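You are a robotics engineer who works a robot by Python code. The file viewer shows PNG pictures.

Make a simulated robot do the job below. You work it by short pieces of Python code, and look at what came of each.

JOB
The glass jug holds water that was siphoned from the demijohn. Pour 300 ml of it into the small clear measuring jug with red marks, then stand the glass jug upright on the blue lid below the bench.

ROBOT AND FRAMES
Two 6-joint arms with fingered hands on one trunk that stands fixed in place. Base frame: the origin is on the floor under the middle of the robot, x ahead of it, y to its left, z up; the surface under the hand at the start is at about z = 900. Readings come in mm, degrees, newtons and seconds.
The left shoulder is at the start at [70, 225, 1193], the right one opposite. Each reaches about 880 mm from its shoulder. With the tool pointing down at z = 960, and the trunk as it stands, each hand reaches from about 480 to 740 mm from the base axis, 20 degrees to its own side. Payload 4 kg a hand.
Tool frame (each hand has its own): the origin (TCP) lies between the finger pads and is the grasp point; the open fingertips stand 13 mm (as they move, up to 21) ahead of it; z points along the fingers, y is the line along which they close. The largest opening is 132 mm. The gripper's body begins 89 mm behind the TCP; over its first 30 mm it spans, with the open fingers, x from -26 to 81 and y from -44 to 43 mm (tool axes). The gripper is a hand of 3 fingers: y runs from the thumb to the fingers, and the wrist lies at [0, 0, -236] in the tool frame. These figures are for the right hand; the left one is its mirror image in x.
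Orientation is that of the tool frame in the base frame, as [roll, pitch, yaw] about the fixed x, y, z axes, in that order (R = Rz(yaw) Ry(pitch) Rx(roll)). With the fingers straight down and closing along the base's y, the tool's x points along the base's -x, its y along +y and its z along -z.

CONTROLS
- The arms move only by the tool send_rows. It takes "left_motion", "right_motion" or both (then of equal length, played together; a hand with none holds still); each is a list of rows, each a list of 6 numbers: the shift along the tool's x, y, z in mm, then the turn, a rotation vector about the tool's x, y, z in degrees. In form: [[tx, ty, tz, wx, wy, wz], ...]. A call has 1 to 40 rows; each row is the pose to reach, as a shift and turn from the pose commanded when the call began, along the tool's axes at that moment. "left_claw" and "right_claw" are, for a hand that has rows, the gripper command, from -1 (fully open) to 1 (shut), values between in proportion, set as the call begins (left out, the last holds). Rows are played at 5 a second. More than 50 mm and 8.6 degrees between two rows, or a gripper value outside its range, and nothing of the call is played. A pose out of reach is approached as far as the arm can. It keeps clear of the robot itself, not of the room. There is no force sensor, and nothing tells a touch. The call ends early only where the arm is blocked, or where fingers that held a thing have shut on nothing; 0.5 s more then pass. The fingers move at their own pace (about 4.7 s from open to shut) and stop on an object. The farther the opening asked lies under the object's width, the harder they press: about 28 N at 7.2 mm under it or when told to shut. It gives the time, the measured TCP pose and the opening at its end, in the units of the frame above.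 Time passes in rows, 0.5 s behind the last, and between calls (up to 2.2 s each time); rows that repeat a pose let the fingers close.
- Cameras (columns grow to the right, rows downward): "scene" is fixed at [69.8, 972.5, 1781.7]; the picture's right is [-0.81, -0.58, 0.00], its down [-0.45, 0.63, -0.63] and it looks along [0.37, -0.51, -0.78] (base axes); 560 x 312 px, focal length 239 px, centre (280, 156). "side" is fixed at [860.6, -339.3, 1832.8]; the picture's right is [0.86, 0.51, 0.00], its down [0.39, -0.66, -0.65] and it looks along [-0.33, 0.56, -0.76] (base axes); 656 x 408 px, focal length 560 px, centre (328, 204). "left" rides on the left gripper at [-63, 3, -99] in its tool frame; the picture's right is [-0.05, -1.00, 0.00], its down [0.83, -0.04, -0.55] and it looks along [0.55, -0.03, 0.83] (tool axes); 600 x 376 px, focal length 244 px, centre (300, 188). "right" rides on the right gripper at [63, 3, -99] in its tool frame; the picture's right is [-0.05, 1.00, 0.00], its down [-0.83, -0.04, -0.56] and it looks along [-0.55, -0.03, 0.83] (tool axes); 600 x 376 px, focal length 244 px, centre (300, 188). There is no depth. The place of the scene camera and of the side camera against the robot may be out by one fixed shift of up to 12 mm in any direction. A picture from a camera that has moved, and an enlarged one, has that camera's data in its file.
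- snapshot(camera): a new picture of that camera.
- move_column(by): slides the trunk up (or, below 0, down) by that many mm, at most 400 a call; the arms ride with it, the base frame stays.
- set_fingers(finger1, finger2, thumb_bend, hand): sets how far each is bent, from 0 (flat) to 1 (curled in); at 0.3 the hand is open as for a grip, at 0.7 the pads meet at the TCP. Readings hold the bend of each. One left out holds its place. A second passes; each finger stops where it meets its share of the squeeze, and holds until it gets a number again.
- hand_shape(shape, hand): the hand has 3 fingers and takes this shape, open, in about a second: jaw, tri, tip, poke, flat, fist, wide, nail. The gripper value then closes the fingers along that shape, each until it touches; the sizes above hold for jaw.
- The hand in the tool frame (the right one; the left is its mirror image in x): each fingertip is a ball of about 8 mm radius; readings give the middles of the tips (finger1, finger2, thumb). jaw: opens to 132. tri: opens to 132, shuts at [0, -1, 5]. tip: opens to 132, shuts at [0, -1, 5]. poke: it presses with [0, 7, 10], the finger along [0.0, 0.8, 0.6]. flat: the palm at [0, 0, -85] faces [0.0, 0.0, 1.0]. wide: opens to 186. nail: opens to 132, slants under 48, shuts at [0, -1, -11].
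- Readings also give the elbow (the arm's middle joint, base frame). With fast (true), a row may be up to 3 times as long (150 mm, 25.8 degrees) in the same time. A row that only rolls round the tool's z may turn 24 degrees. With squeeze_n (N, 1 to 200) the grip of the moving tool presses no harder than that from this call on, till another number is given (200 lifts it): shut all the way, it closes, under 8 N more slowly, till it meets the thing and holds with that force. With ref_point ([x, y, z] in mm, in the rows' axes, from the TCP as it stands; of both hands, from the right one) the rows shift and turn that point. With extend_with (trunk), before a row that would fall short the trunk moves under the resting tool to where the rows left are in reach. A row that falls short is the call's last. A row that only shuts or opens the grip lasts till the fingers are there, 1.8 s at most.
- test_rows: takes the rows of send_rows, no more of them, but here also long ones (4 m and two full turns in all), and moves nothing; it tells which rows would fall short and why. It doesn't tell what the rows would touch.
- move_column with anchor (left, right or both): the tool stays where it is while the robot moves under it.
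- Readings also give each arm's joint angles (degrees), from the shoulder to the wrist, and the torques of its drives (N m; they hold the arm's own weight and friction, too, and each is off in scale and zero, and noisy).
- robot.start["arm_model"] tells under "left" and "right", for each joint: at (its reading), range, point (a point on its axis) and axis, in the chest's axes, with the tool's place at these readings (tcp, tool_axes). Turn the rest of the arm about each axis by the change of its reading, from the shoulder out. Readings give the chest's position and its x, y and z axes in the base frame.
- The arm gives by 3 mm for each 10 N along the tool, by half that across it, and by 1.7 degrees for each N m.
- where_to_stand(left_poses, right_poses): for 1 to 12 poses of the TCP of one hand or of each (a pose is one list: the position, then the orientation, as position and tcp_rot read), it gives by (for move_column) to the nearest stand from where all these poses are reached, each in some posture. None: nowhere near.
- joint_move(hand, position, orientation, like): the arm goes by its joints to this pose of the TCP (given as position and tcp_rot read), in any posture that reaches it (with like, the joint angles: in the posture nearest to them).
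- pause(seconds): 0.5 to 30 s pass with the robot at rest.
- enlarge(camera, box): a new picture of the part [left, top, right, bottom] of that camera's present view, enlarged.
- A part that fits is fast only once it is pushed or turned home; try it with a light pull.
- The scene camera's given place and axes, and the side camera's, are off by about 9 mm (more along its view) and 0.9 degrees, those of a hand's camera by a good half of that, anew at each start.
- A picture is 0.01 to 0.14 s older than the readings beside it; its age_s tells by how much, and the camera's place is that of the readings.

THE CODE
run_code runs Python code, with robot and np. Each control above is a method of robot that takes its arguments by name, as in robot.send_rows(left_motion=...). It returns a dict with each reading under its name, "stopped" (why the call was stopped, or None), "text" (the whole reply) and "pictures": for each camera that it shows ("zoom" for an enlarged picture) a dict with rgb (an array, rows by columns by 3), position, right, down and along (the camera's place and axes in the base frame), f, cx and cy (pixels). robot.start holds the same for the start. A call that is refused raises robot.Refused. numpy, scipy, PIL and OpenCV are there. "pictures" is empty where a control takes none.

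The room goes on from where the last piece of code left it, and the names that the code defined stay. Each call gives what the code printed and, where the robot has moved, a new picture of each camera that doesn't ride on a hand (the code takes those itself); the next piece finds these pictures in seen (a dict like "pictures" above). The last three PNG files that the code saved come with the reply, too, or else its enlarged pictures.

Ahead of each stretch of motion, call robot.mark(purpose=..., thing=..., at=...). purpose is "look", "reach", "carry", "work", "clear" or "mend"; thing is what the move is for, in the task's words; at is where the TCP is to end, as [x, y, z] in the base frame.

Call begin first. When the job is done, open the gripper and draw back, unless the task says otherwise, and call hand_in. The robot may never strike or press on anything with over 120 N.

Request:
begin()

```text
The code runs in /workdir/runs/start0.
time_s: 0.0
left_position: [547.5, 227.0, 1239.3]
left_tcp_rot: [180.0, -0.1, 180.0]
left_gripper_width: 131.8
left_shape: jaw
left_bend: [0.3, 0.3, 0.3]
left_fingertips: [[-12.5, 73.8, 5.2], [12.5, 73.9, 5.3], [-0.2, -74.7, 4.4]]
left_joint angles: [161.5, 0.0, 0.0, 77.4, 0.0, -83.1, 90.0]
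left_joint torques: [11.23, 0.14, 0.2, -6.21, 0.12, 0.15, -0.03]
left_elbow: [202.1, 224.1, 1493.0]
right_position: [547.3, -224.7, 1241.5]
right_tcp_rot: [180.0, -0.1, 180.0]
right_gripper_width: 132.0
right_shape: jaw
right_bend: [0.3, 0.3, 0.3]
right_fingertips: [[12.4, 73.9, 5.2], [-11.7, 74.3, 4.9], [-0.1, -75.1, 4.6]]
right_joint angles: [161.5, 0.0, 0.0, 77.2, 0.0, -83.3, -90.0]
right_joint torques: [10.07, 0.23, 0.4, -6.23, 0.09, -0.04, -0.06]
right_elbow: [199.9, -227.2, 1488.4]
trunk travel left (down, up): [-726.0, 114.0]
chest position: [23.4, -0.7, 1192.6]
chest axes: [[0.9998, 0.0, -0.0191], [0.0, 1.0, 0.0], [0.0191, 0.0, 0.9998]]
at 0 s; pictures: scene, side
```

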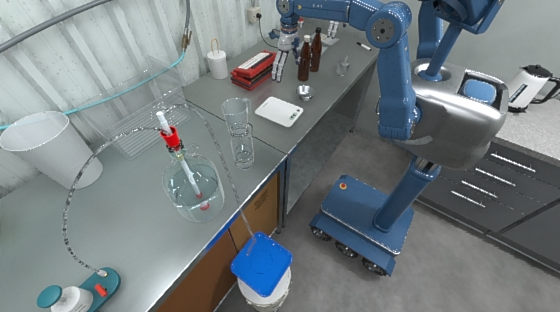

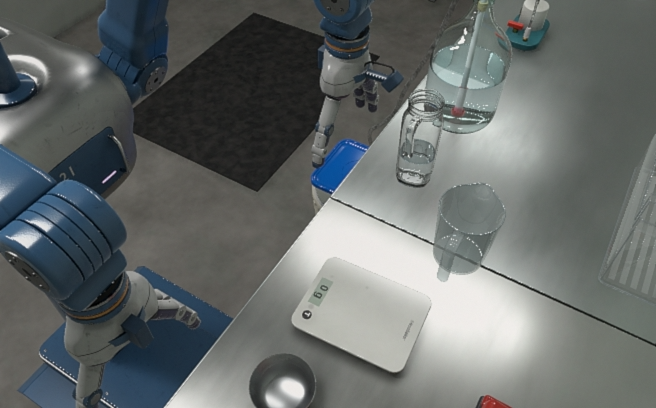

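```python
from PIL import Image
def save(p,name,scale=1):
    im=Image.fromarray(np.asarray(p['rgb']).astype(np.uint8))
    if scale!=1: im=im.resize((int(im.width*scale),int(im.height*scale)),Image.LANCZOS)
    im.save(name)
print(robot.start.keys())
print(robot.start['arm_model'])
for c in ['scene','side']:
    p=robot.start['pictures'][c]
    print({k:v for k,v in p.items() if k!='rgb'})
L0=robot.snapshot(camera='left')['pictures']['left']
R0=robot.snapshot(camera='right')['pictures']['right']
save(L0,'l.png',2);save(R0,'r.png',2)
save(robot.start['pictures']['scene'],'sc.png',2.5)
```

```text
dict_keys(['stopped', 'text', 'time_s', 'left_position', 'left_tcp_rot', 'left_gripper_width', 'left_shape', 'left_bend', 'left_fingertips', 'left_joint angles', 'left_joint torques', 'left_elbow', 'right_position', 'right_tcp_rot', 'right_gripper_width', 'right_shape', 'right_bend', 'right_fingertips', 'right_joint angles', 'right_joint torques', 'right_elbow', 'trunk travel left (down, up)', 'chest position', 'chest axes', 'pictures', 'arm_model'])
{'left': {'at': [161.51, 0.0, 0.0, 77.42, 0.0, -83.08, 90.0], 'range': [[-66.0, 170.0], [-23.0, 147.0], [0.0, 0.0], [2.0, 144.0], [-164.0, 164.0], [-115.0, 115.0], [-172.0, 172.0]], 'point': [[47.2, 155.0, 1.4], [47.2, 225.0, 1.4], [76.1, 225.0, 93.7], [172.2, 225.0, 300.2], [275.9, 225.0, 321.6], [491.0, 225.0, 303.5], [493.1, 225.0, 248.5]], 'axis': [[0.0, -1.0, 0.0], [-0.9543, 0.0, 0.2989], [0.0, 0.0, 0.0], [0.0, 1.0, -0.0001], [-0.9965, 0.0, 0.0839], [0.0, -1.0, 0.0], [-0.0368, 0.0, 0.9993]], 'slides': [False, False, False, False, False, False, False], 'tcp': [499.7, 225.0, 67.3], 'tool_axes': [[-0.9993, 0.0, -0.0368], [0.0, 1.0, 0.0], [0.0368, 0.0, -0.9993]]}, 'right': {'at': [161.52, 0.0, 0.0, 77.23, 0.0, -83.27, -90.0], 'range':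 [[-66.0, 170.0], [-23.0, 147.0], [0.0, 0.0], [2.0, 144.0], [-164.0, 164.0], [-115.0, 115.0], [-172.0, 172.0]], 'point': [[47.2, -155.0, 1.3], [47.2, -225.0, 1.3], [76.1, -225.0, 93.7], [172.2, -225.0, 300.2], [275.8, -225.0, 321.9], [491.0, -225.0, 304.5], [493.0, -225.0, 249.6]], 'axis': [[0.0, -1.0, 0.0], [0.9543, 0.0, -0.2988], [0.0, 0.0, 0.0], [0.0, 1.0, 0.0001], [0.9967, 0.0, -0.0806], [0.0, -1.0, 0.0], [0.0367, 0.0, -0.9993]], 'slides': [False, False, False, False, False, False, False], 'tcp': [499.7, -225.0, 68.3], 'tool_axes': [[-0.9993, 0.0, -0.0367], [0.0, 1.0, 0.0], [0.0367, 0.0, -0.9993]]}}
{'position': array([  69.8,  972.5, 1781.7]), 'right': array([-0.8126, -0.5829,  0.    ]), 'down': array([-0.4522,  0.6304, -0.6309]), 'along': array([ 0.3677, -0.5127, -0.7758]), 'f': 238.8, 'cx': 280.0, 'cy': 156.0, 'age_s': 0.092}
{'position': array([ 860.6, -339.3, 1832.8]), 'right': array([0.8589, 0.5122, 0.    ]), 'down': array([ 0.3906, -0.655 , -0.6469]), 'along': array([-0.3313,  0.5556, -0.7626]), 'f': 560.5, 'cx': 328.0, 'cy': 204.0, 'age_s': 0.051}
at 0 s; pictures: l.png, r.png, sc.png
```

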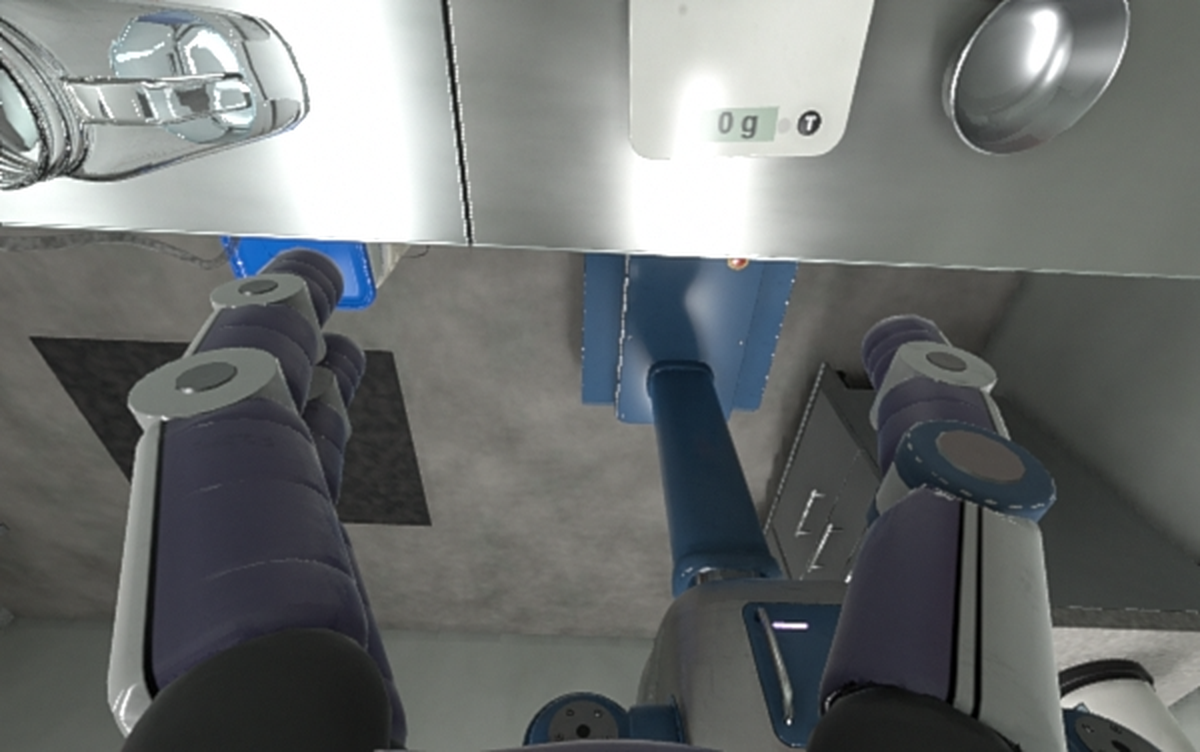

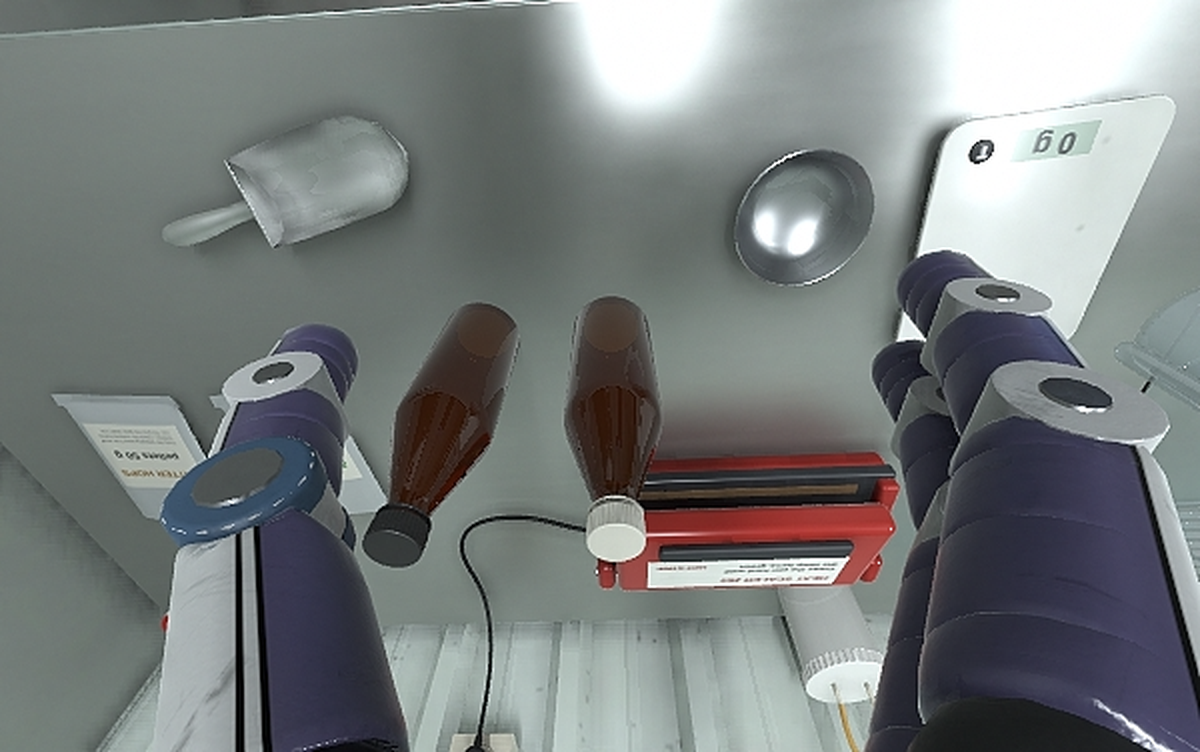

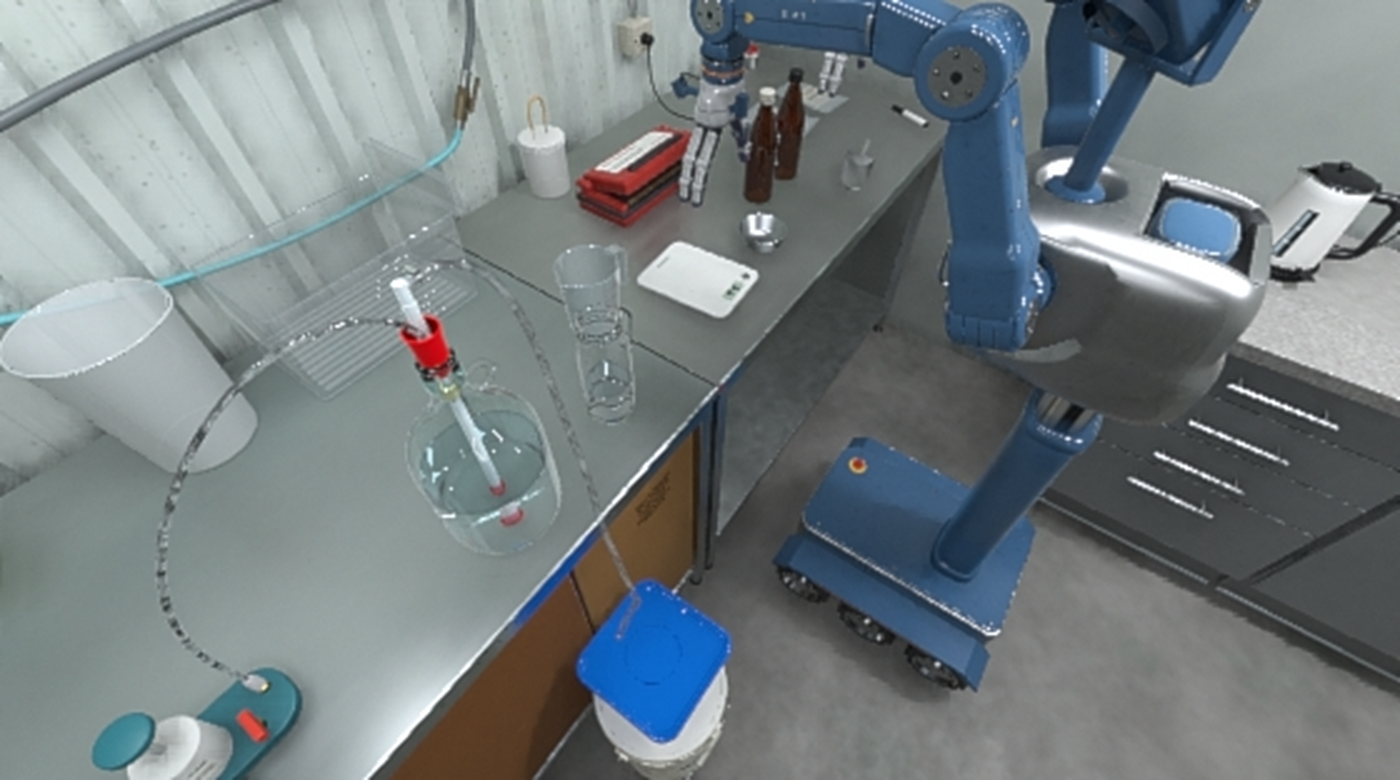

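```python
def zoom(cam,box,name=None,scale=1):
    r=robot.enlarge(camera=cam,box=box); p=r['pictures']['zoom']
    if name: save(p,name,scale)
    print(cam,box,p['rgb'].shape,p['f'],p['cx'],p['cy'])
    return p
Z1=zoom('side',[385,75,525,295],'z1.png')
Z2=zoom('scene',[205,90,285,175],'z2.png')
Z3=zoom('scene',[215,205,315,312],'z3.png')
print({k:v for k,v in L0.items() if k!='rgb'})
```

```text
side [385, 75, 525, 295] (408, 656, 3) 1039.4 92.5 239.2
scene [205, 90, 285, 175] (312, 560, 3) 876.5 408.5 242.3
scene [215, 205, 315, 312] (312, 560, 3) 696.3 323.7 -142.9
{'position': array([ 610.5,  225.8, 1337.5]), 'right': array([ 0.0524, -0.9987, -0.0012]), 'down': array([-0.8294, -0.0442,  0.557 ]), 'along': array([-0.5563, -0.0282, -0.8305]), 'f': 244.2, 'cx': 300.0, 'cy': 188.0, 'age_s': 0.031}
at 0 s; pictures: z1.png, z2.png, z3.png
```

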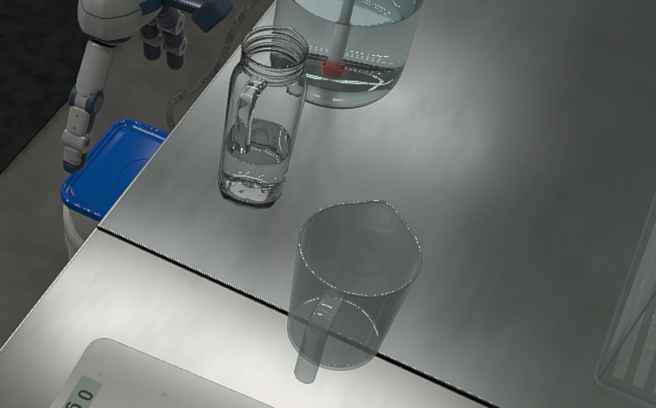

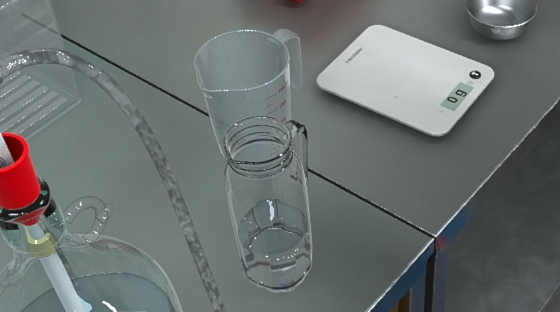

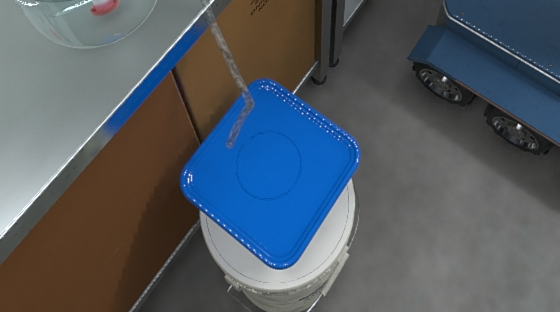

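```python
Z4=zoom('side',[390,82,460,192],'z1.png',2)
Z5=zoom('side',[420,175,520,290],'z2.png',2)
Z6=zoom('scene',[215,92,260,142],'z3.png',2)
```

```text
side [390, 82, 460, 192] (408, 656, 3) 2078.9 -31.8 452.5
side [420, 175, 520, 290] (408, 656, 3) 1988.5 -175.8 102.9
scene [215, 92, 260, 142] (312, 560, 3) 1490.0 545.2 399.4
at 0 s; pictures: z1.png, z2.png, z3.png
```

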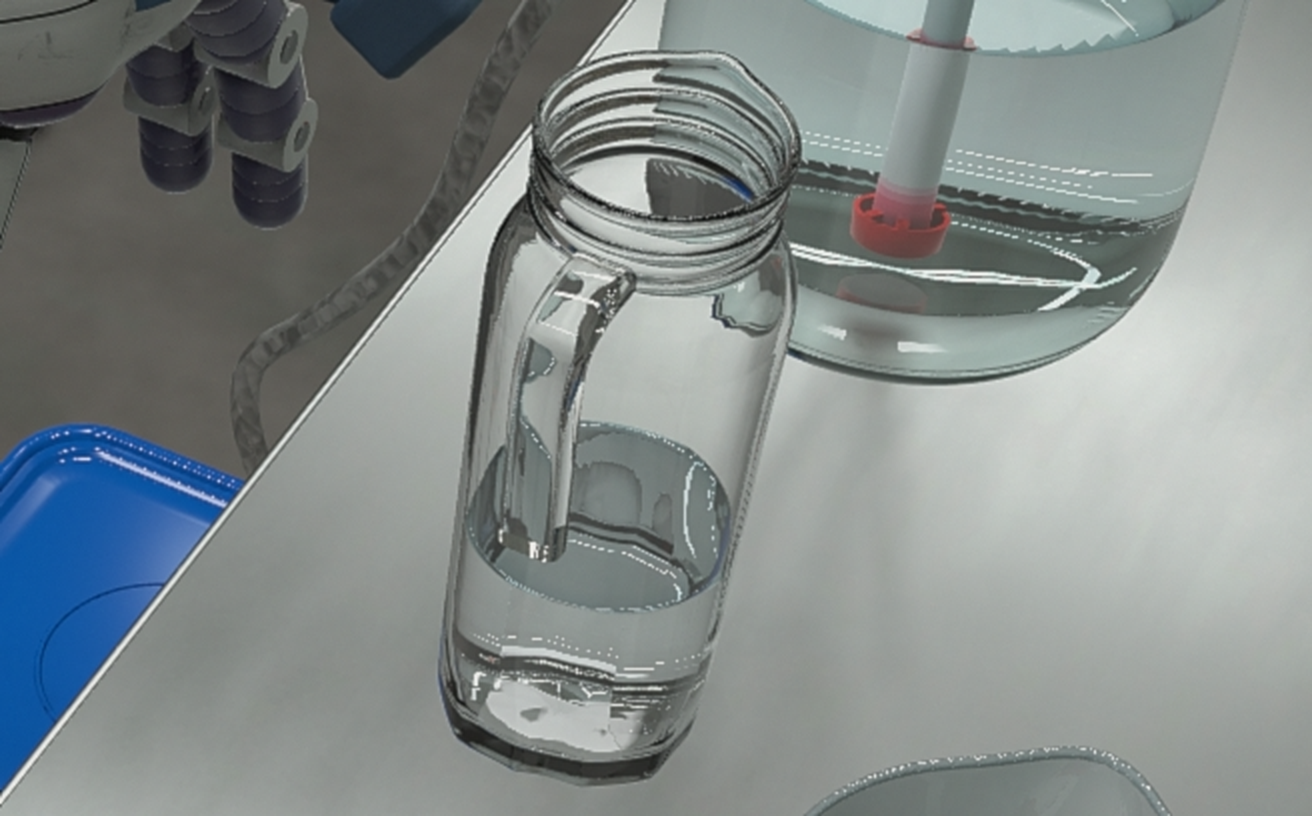

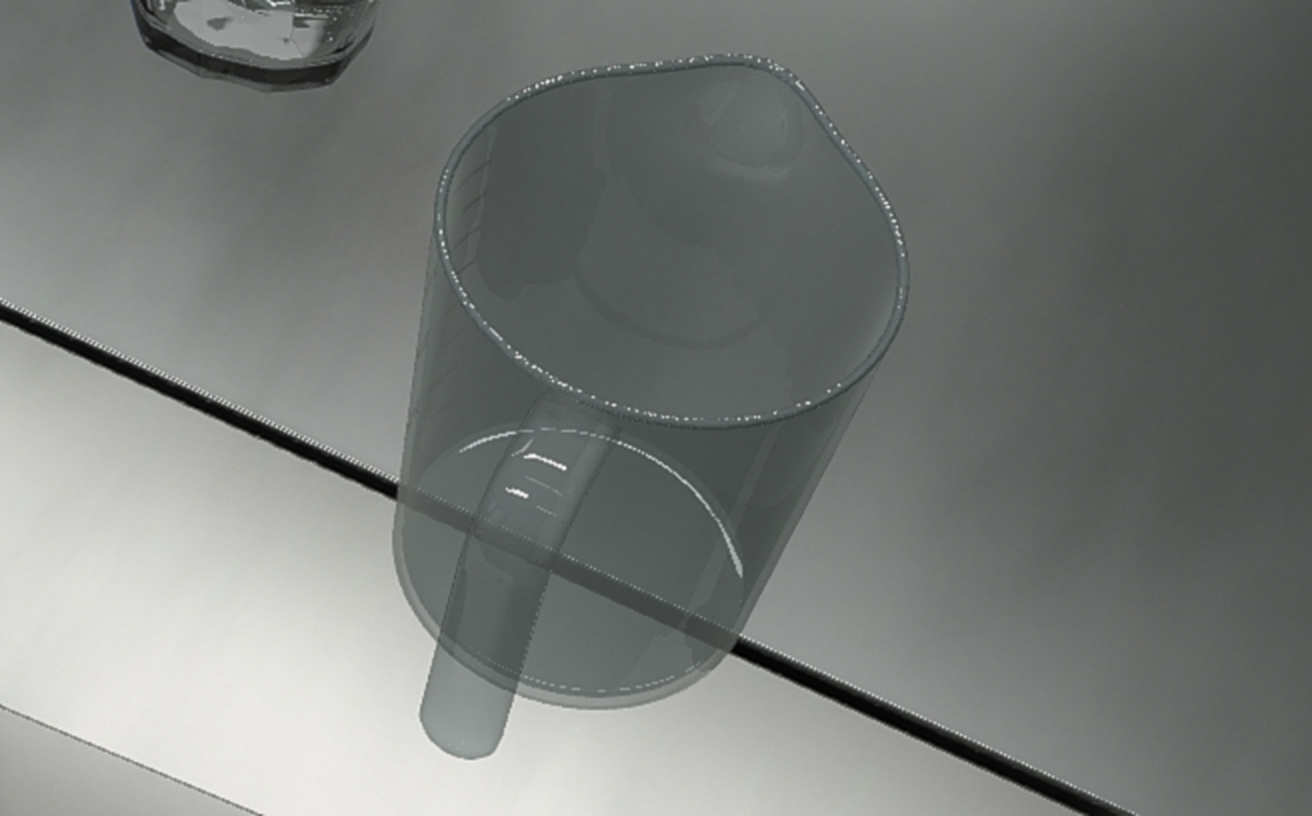

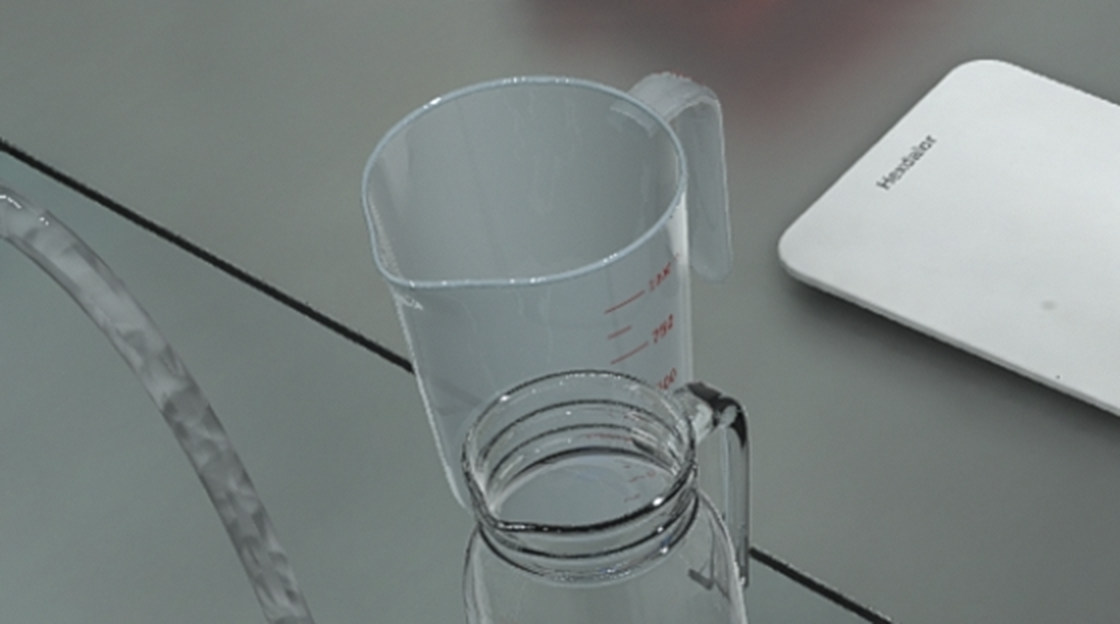

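```python
Z7=zoom('scene',[220,119,265,173],'z1.png',2)
Z8=zoom('left',[0,0,180,130],'z2.png',2)
Z9=zoom('scene',[140,90,300,270],'z3.png',2)
```

```text
scene [220, 119, 265, 173] (312, 560, 3) 1379.6 496.7 213.8
left [0, 0, 180, 130] (376, 600, 3) 706.4 867.7 543.8
scene [140, 90, 300, 270] (312, 560, 3) 413.9 384.0 114.4
at 0 s; pictures: z1.png, z2.png, z3.png
```

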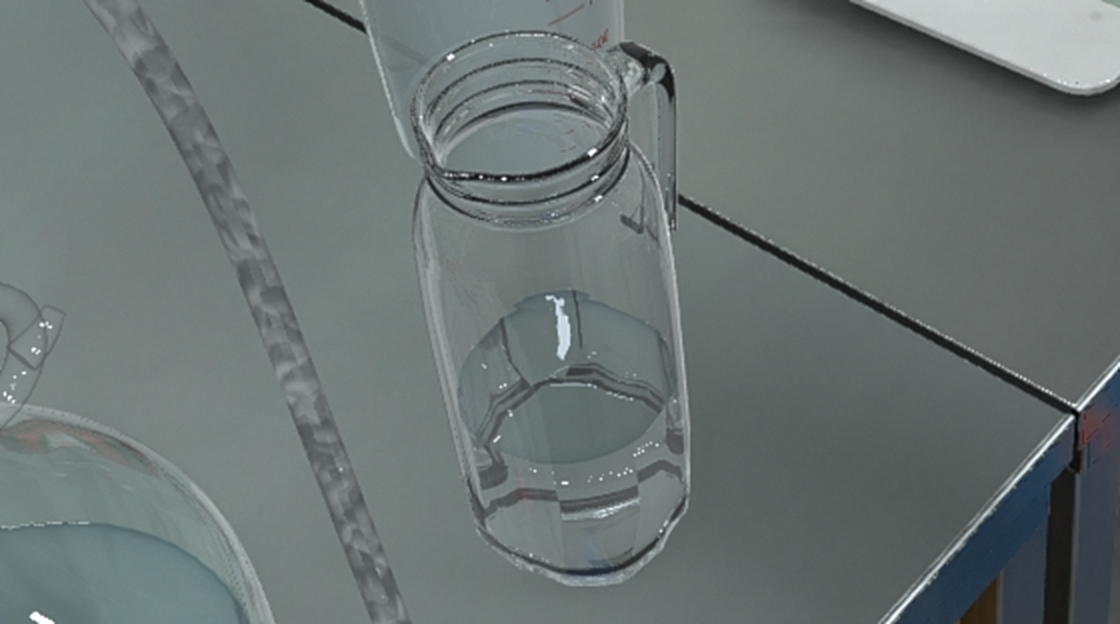

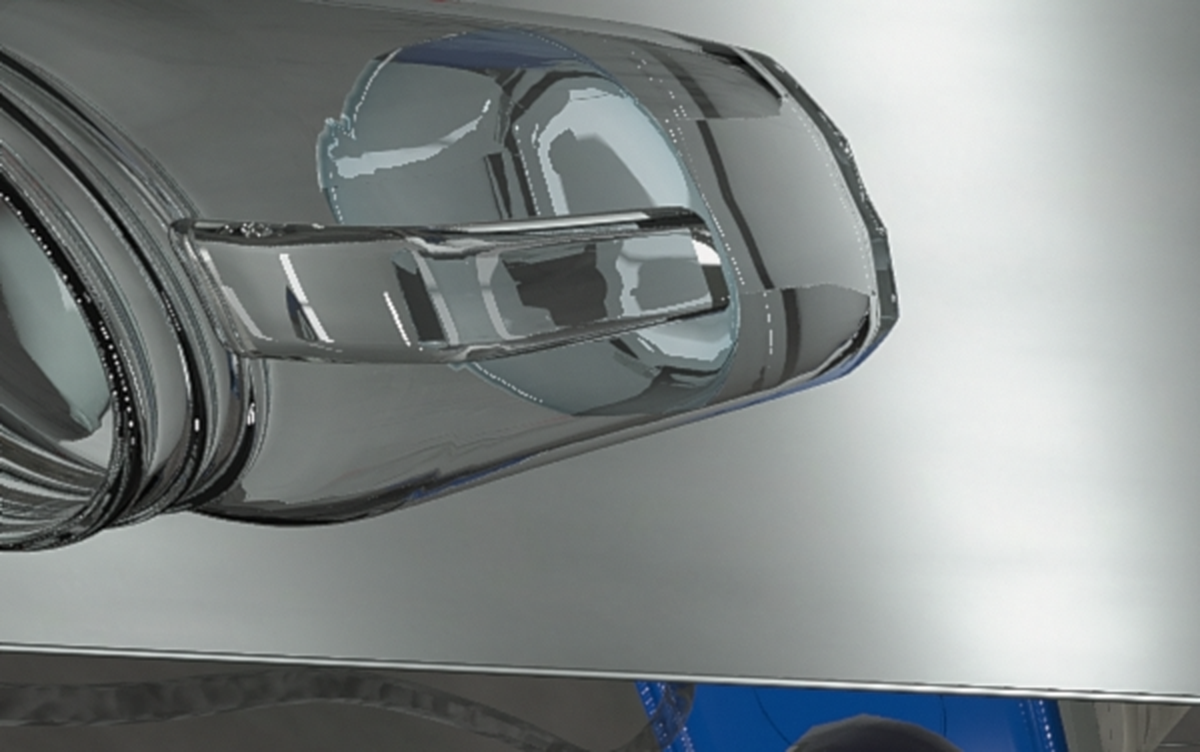

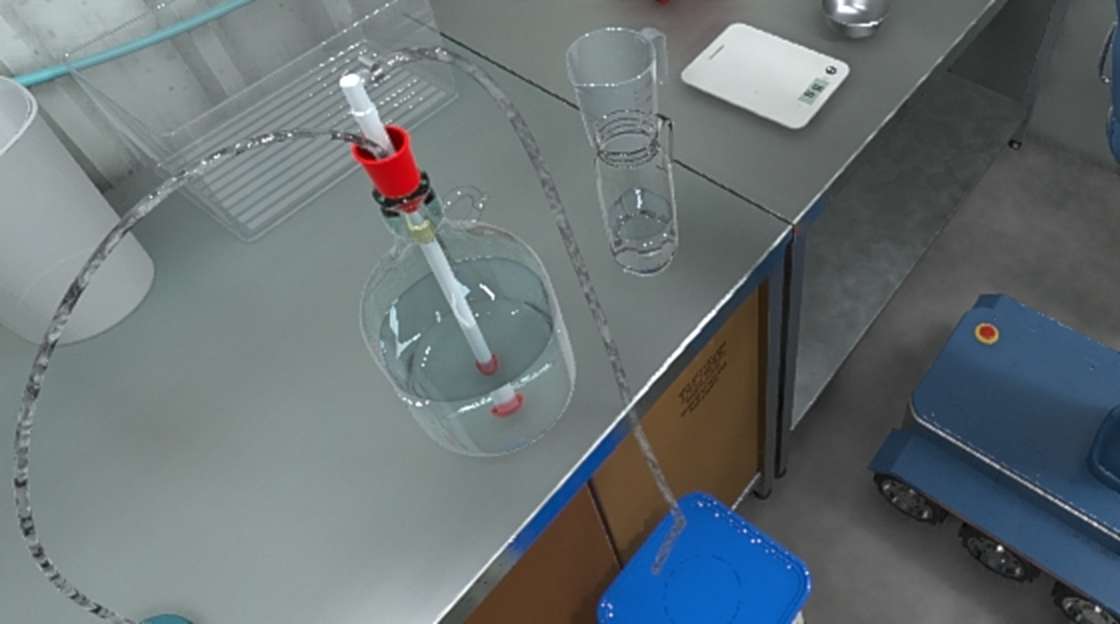

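```python
from scipy.spatial.transform import Rotation as Rot
from scipy.optimize import least_squares
import cv2
def ray(p,u,v):
    d=np.array(p['along'])+np.array(p['right'])*(u-p['cx'])/p['f']+np.array(p['down'])*(v-p['cy'])/p['f']
    return np.array(p['position'],float),d/np.linalg.norm(d)
def proj(p,X):
    X=np.asarray(X,float)-np.array(p['position'])
    z=X@np.array(p['along'])
    return np.stack([p['cx']+p['f']*(X@np.array(p['right']))/z,p['cy']+p['f']*(X@np.array(p['down']))/z],-1)
def onz(p,u,v,z):
    o,d=ray(p,u,v); return o+d*(z-o[2])/d[2]
def tri(*obs):
    A=np.zeros((3,3));b=np.zeros(3);rs=[]
    for p,u,v in obs:
        o,d=ray(p,u,v);M=np.eye(3)-np.outer(d,d);A+=M;b+=M@o;rs.append((o,M))
    X=np.linalg.solve(A,b)
    return X.round(1),[round(float(np.linalg.norm(M@(X-o))),1) for o,M in rs]
SC=robot.start['pictures']['scene'];SD=robot.start['pictures']['side']
print('seam corner',tri((Z7,1076/2,411/2),(Z1,98,227),(L0,470/2,245/2)))
print('glass spout',tri((Z7,440/2,175/2),(Z4,725/2,55/2)))
print('glass rim ctr',tri((Z7,520/2,105/2),(Z4,665/2,137/2)))
print('meas spout',tri((Z6,392/2,283/2),(Z5,762/2,60/2)))
print('meas rim ctr',tri((Z6,524/2,181/2),(Z5,672/2,245/2)))
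print('T button',tri((Z2,475,75),(SD,307,314),(L0,809/2,123/2),(R0,981/2,152/2)))
Za=zoom('side',[280,245,440,385],'z1.png',2)
Zb=zoom('scene',[248,80,320,135],'z2.png',2)
Zc=zoom('side',[295,125,385,225],'z3.png',2)
```

```text
seam corner (array([458.1, 351.5, 900.4]), [12.8, 8.1, 14.4])
glass spout (array([ 586.4,  553.9, 1122.8]), [8.0, 8.0])
glass rim ctr (array([ 587. ,  513.6, 1122.9]), [8.0, 8.0])
meas spout (array([ 756.9,  436.9, 1049.2]), [10.8, 10.8])
meas rim ctr (array([ 759.5,  364.1, 1047.7]), [10.1, 10.1])
T button (array([573.2,  75.7, 925.4]), [14.4, 4.9, 8.6, 6.0])
side [280, 245, 440, 385] (408, 656, 3) 1633.4 234.7 -119.5
scene [248, 80, 320, 135] (312, 560, 3) 1354.5 257.3 431.1
side [295, 125, 385, 225] (408, 656, 3) 2286.8 279.0 322.3
at 0 s; pictures: z1.png, z2.png, z3.png
```

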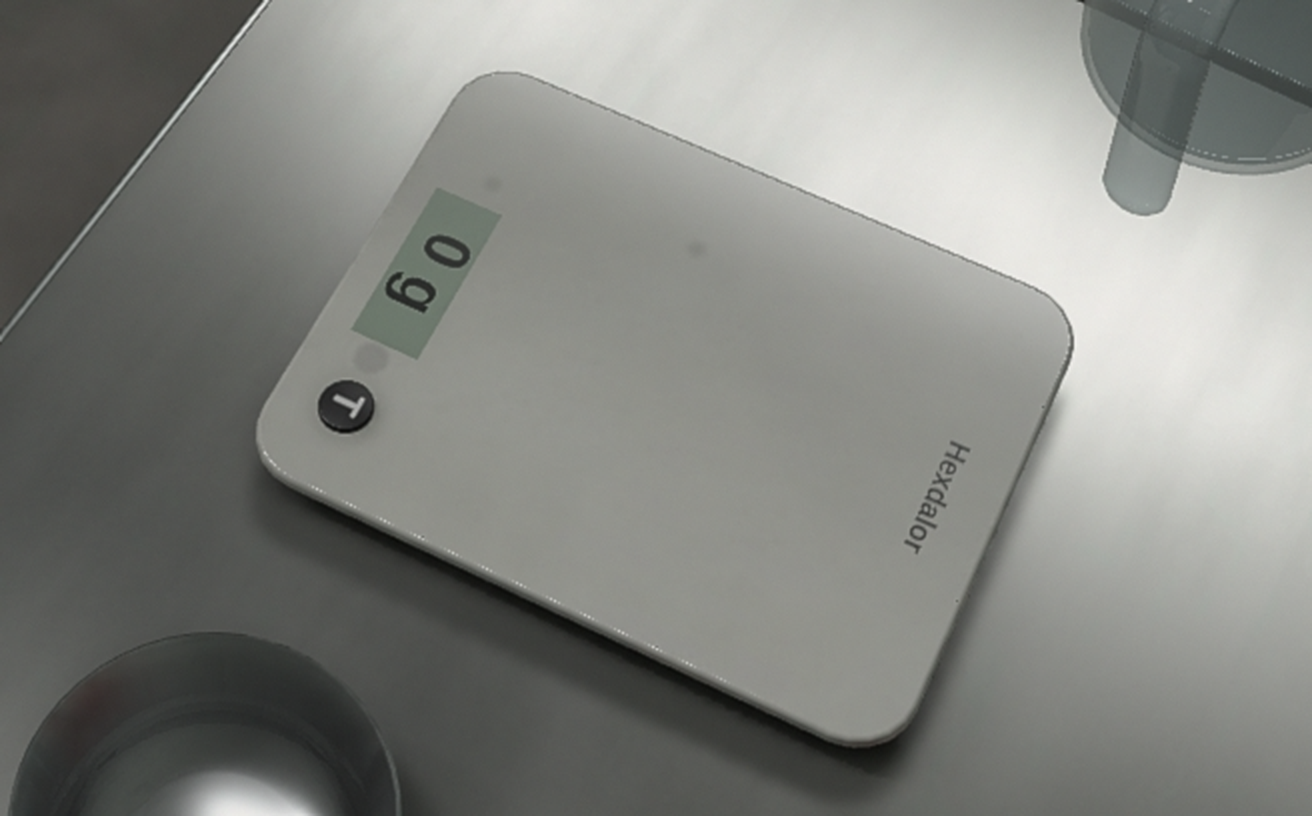

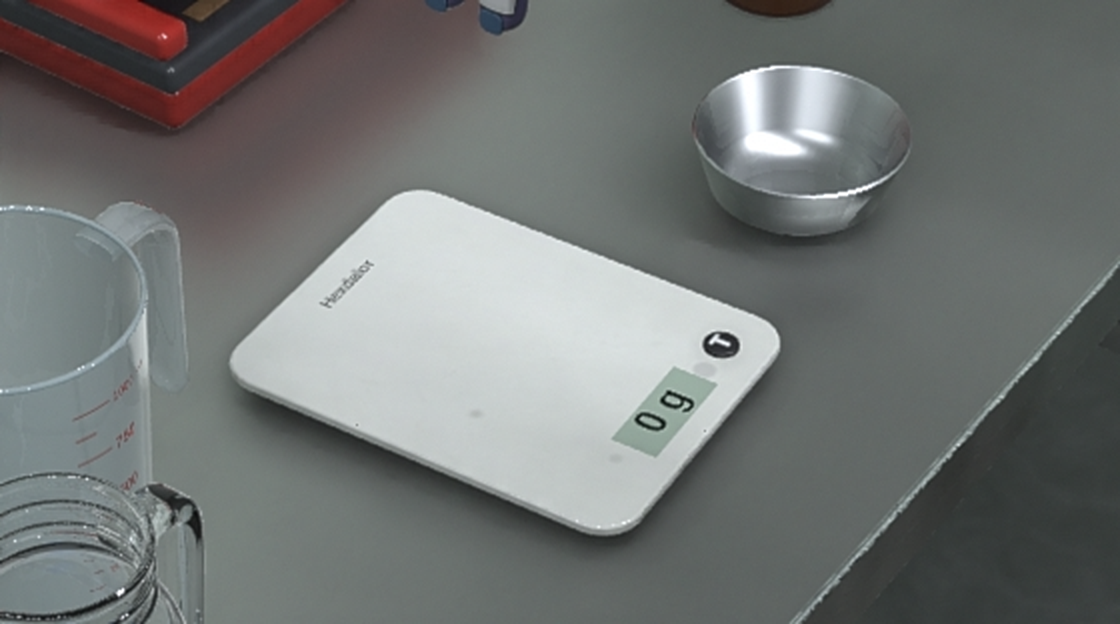

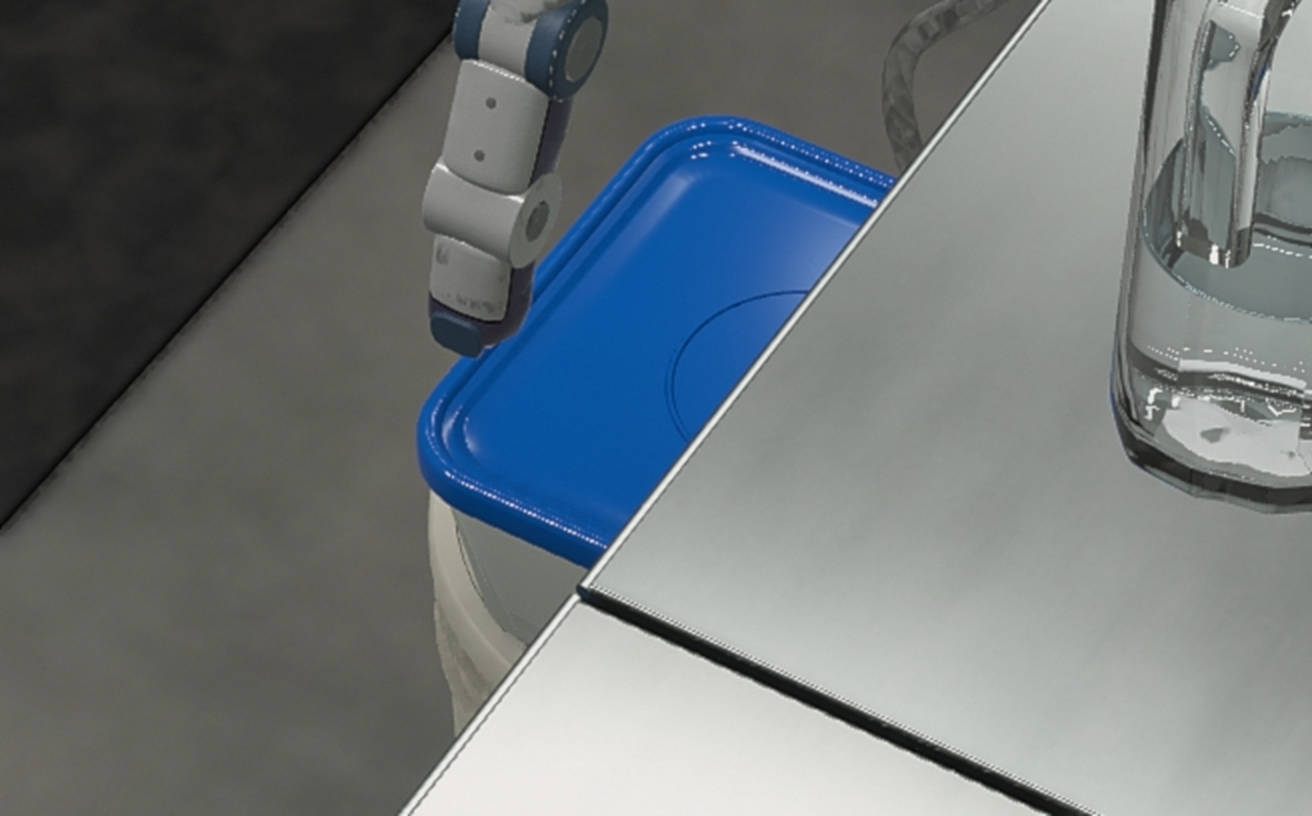

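```python
Zd=zoom('left',[220,0,450,140],'z1.png',2)
Ze=zoom('right',[440,30,600,140],'z2.png',2)
Zf=zoom('scene',[255,0,375,95],'z3.png',2)
```

```text
left [220, 0, 450, 140] (376, 600, 3) 637.1 208.7 490.4
right [440, 30, 600, 140] (376, 600, 3) 834.9 -425.5 540.1
scene [255, 0, 375, 95] (312, 560, 3) 784.2 165.1 512.3
at 0 s; pictures: z1.png, z2.png, z3.png
```

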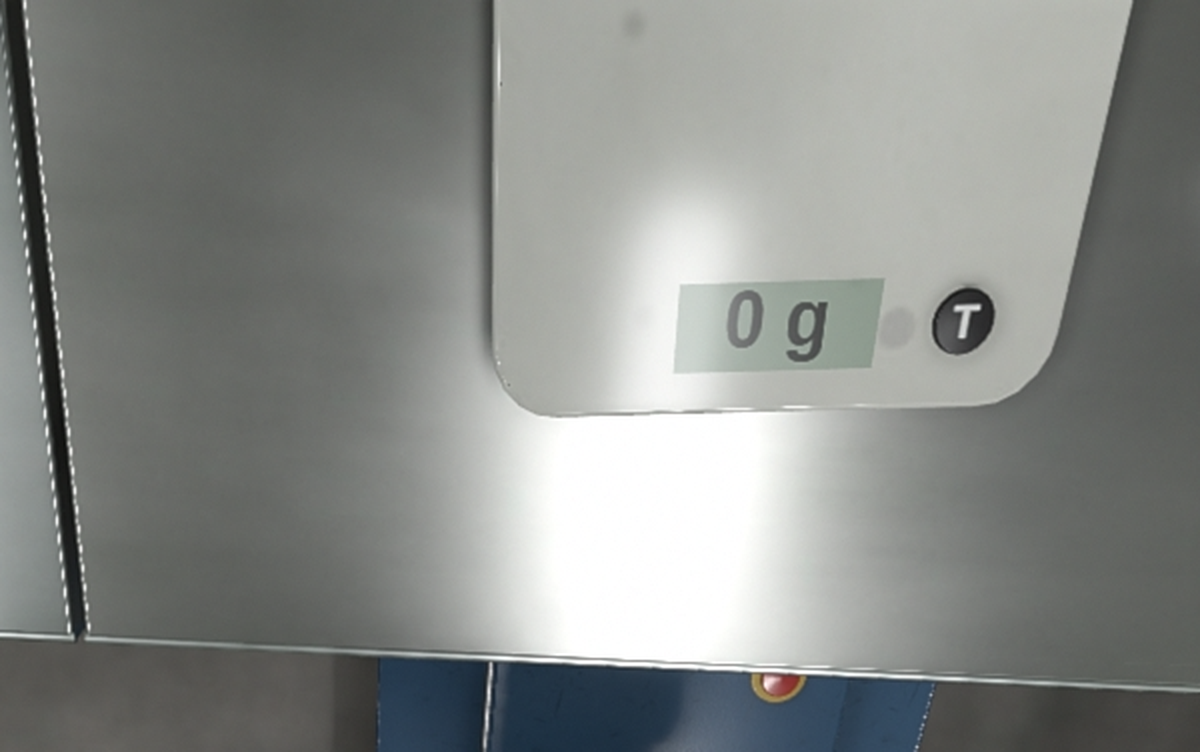

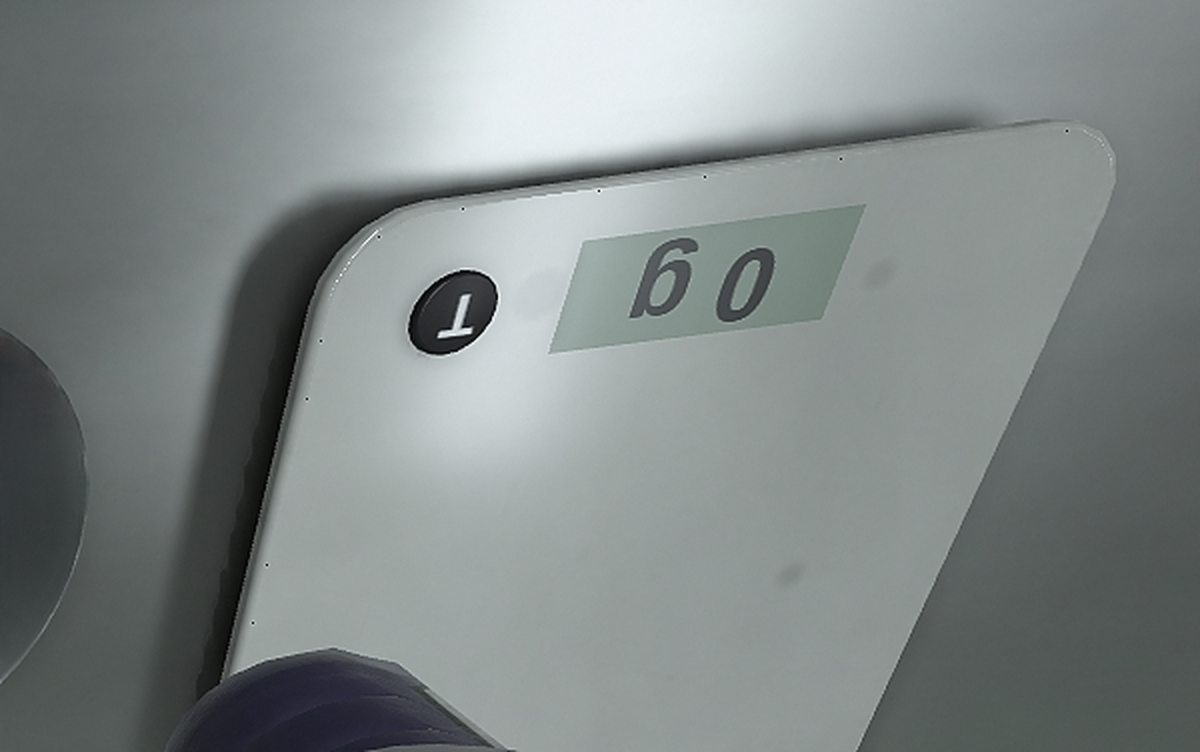

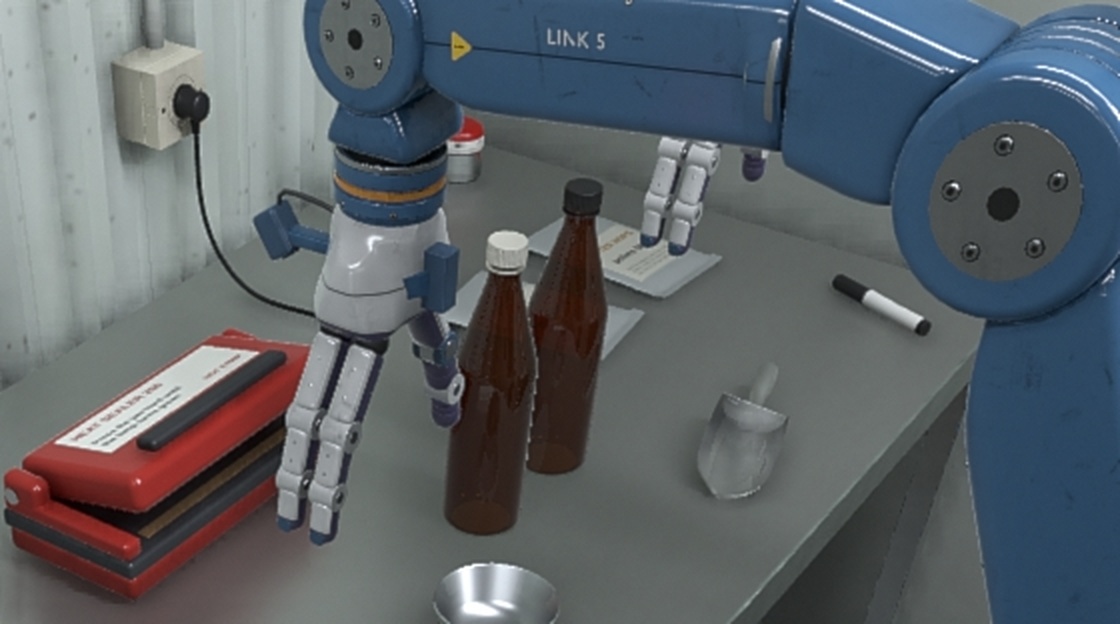

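```python
Zg=zoom('side',[40,250,240,408],'z1.png',2)
Zh=zoom('side',[400,0,570,130],'z2.png',2)
Zi=zoom('scene',[30,185,230,312],'z3.png',2)
```

```text
side [40, 250, 240, 408] (408, 656, 3) 1447.3 813.5 -118.8
side [400, 0, 570, 130] (408, 656, 3) 1759.1 -164.7 640.2
scene [30, 185, 230, 312] (312, 560, 3) 586.6 648.5 -71.2
at 0 s; pictures: z1.png, z2.png, z3.png
```

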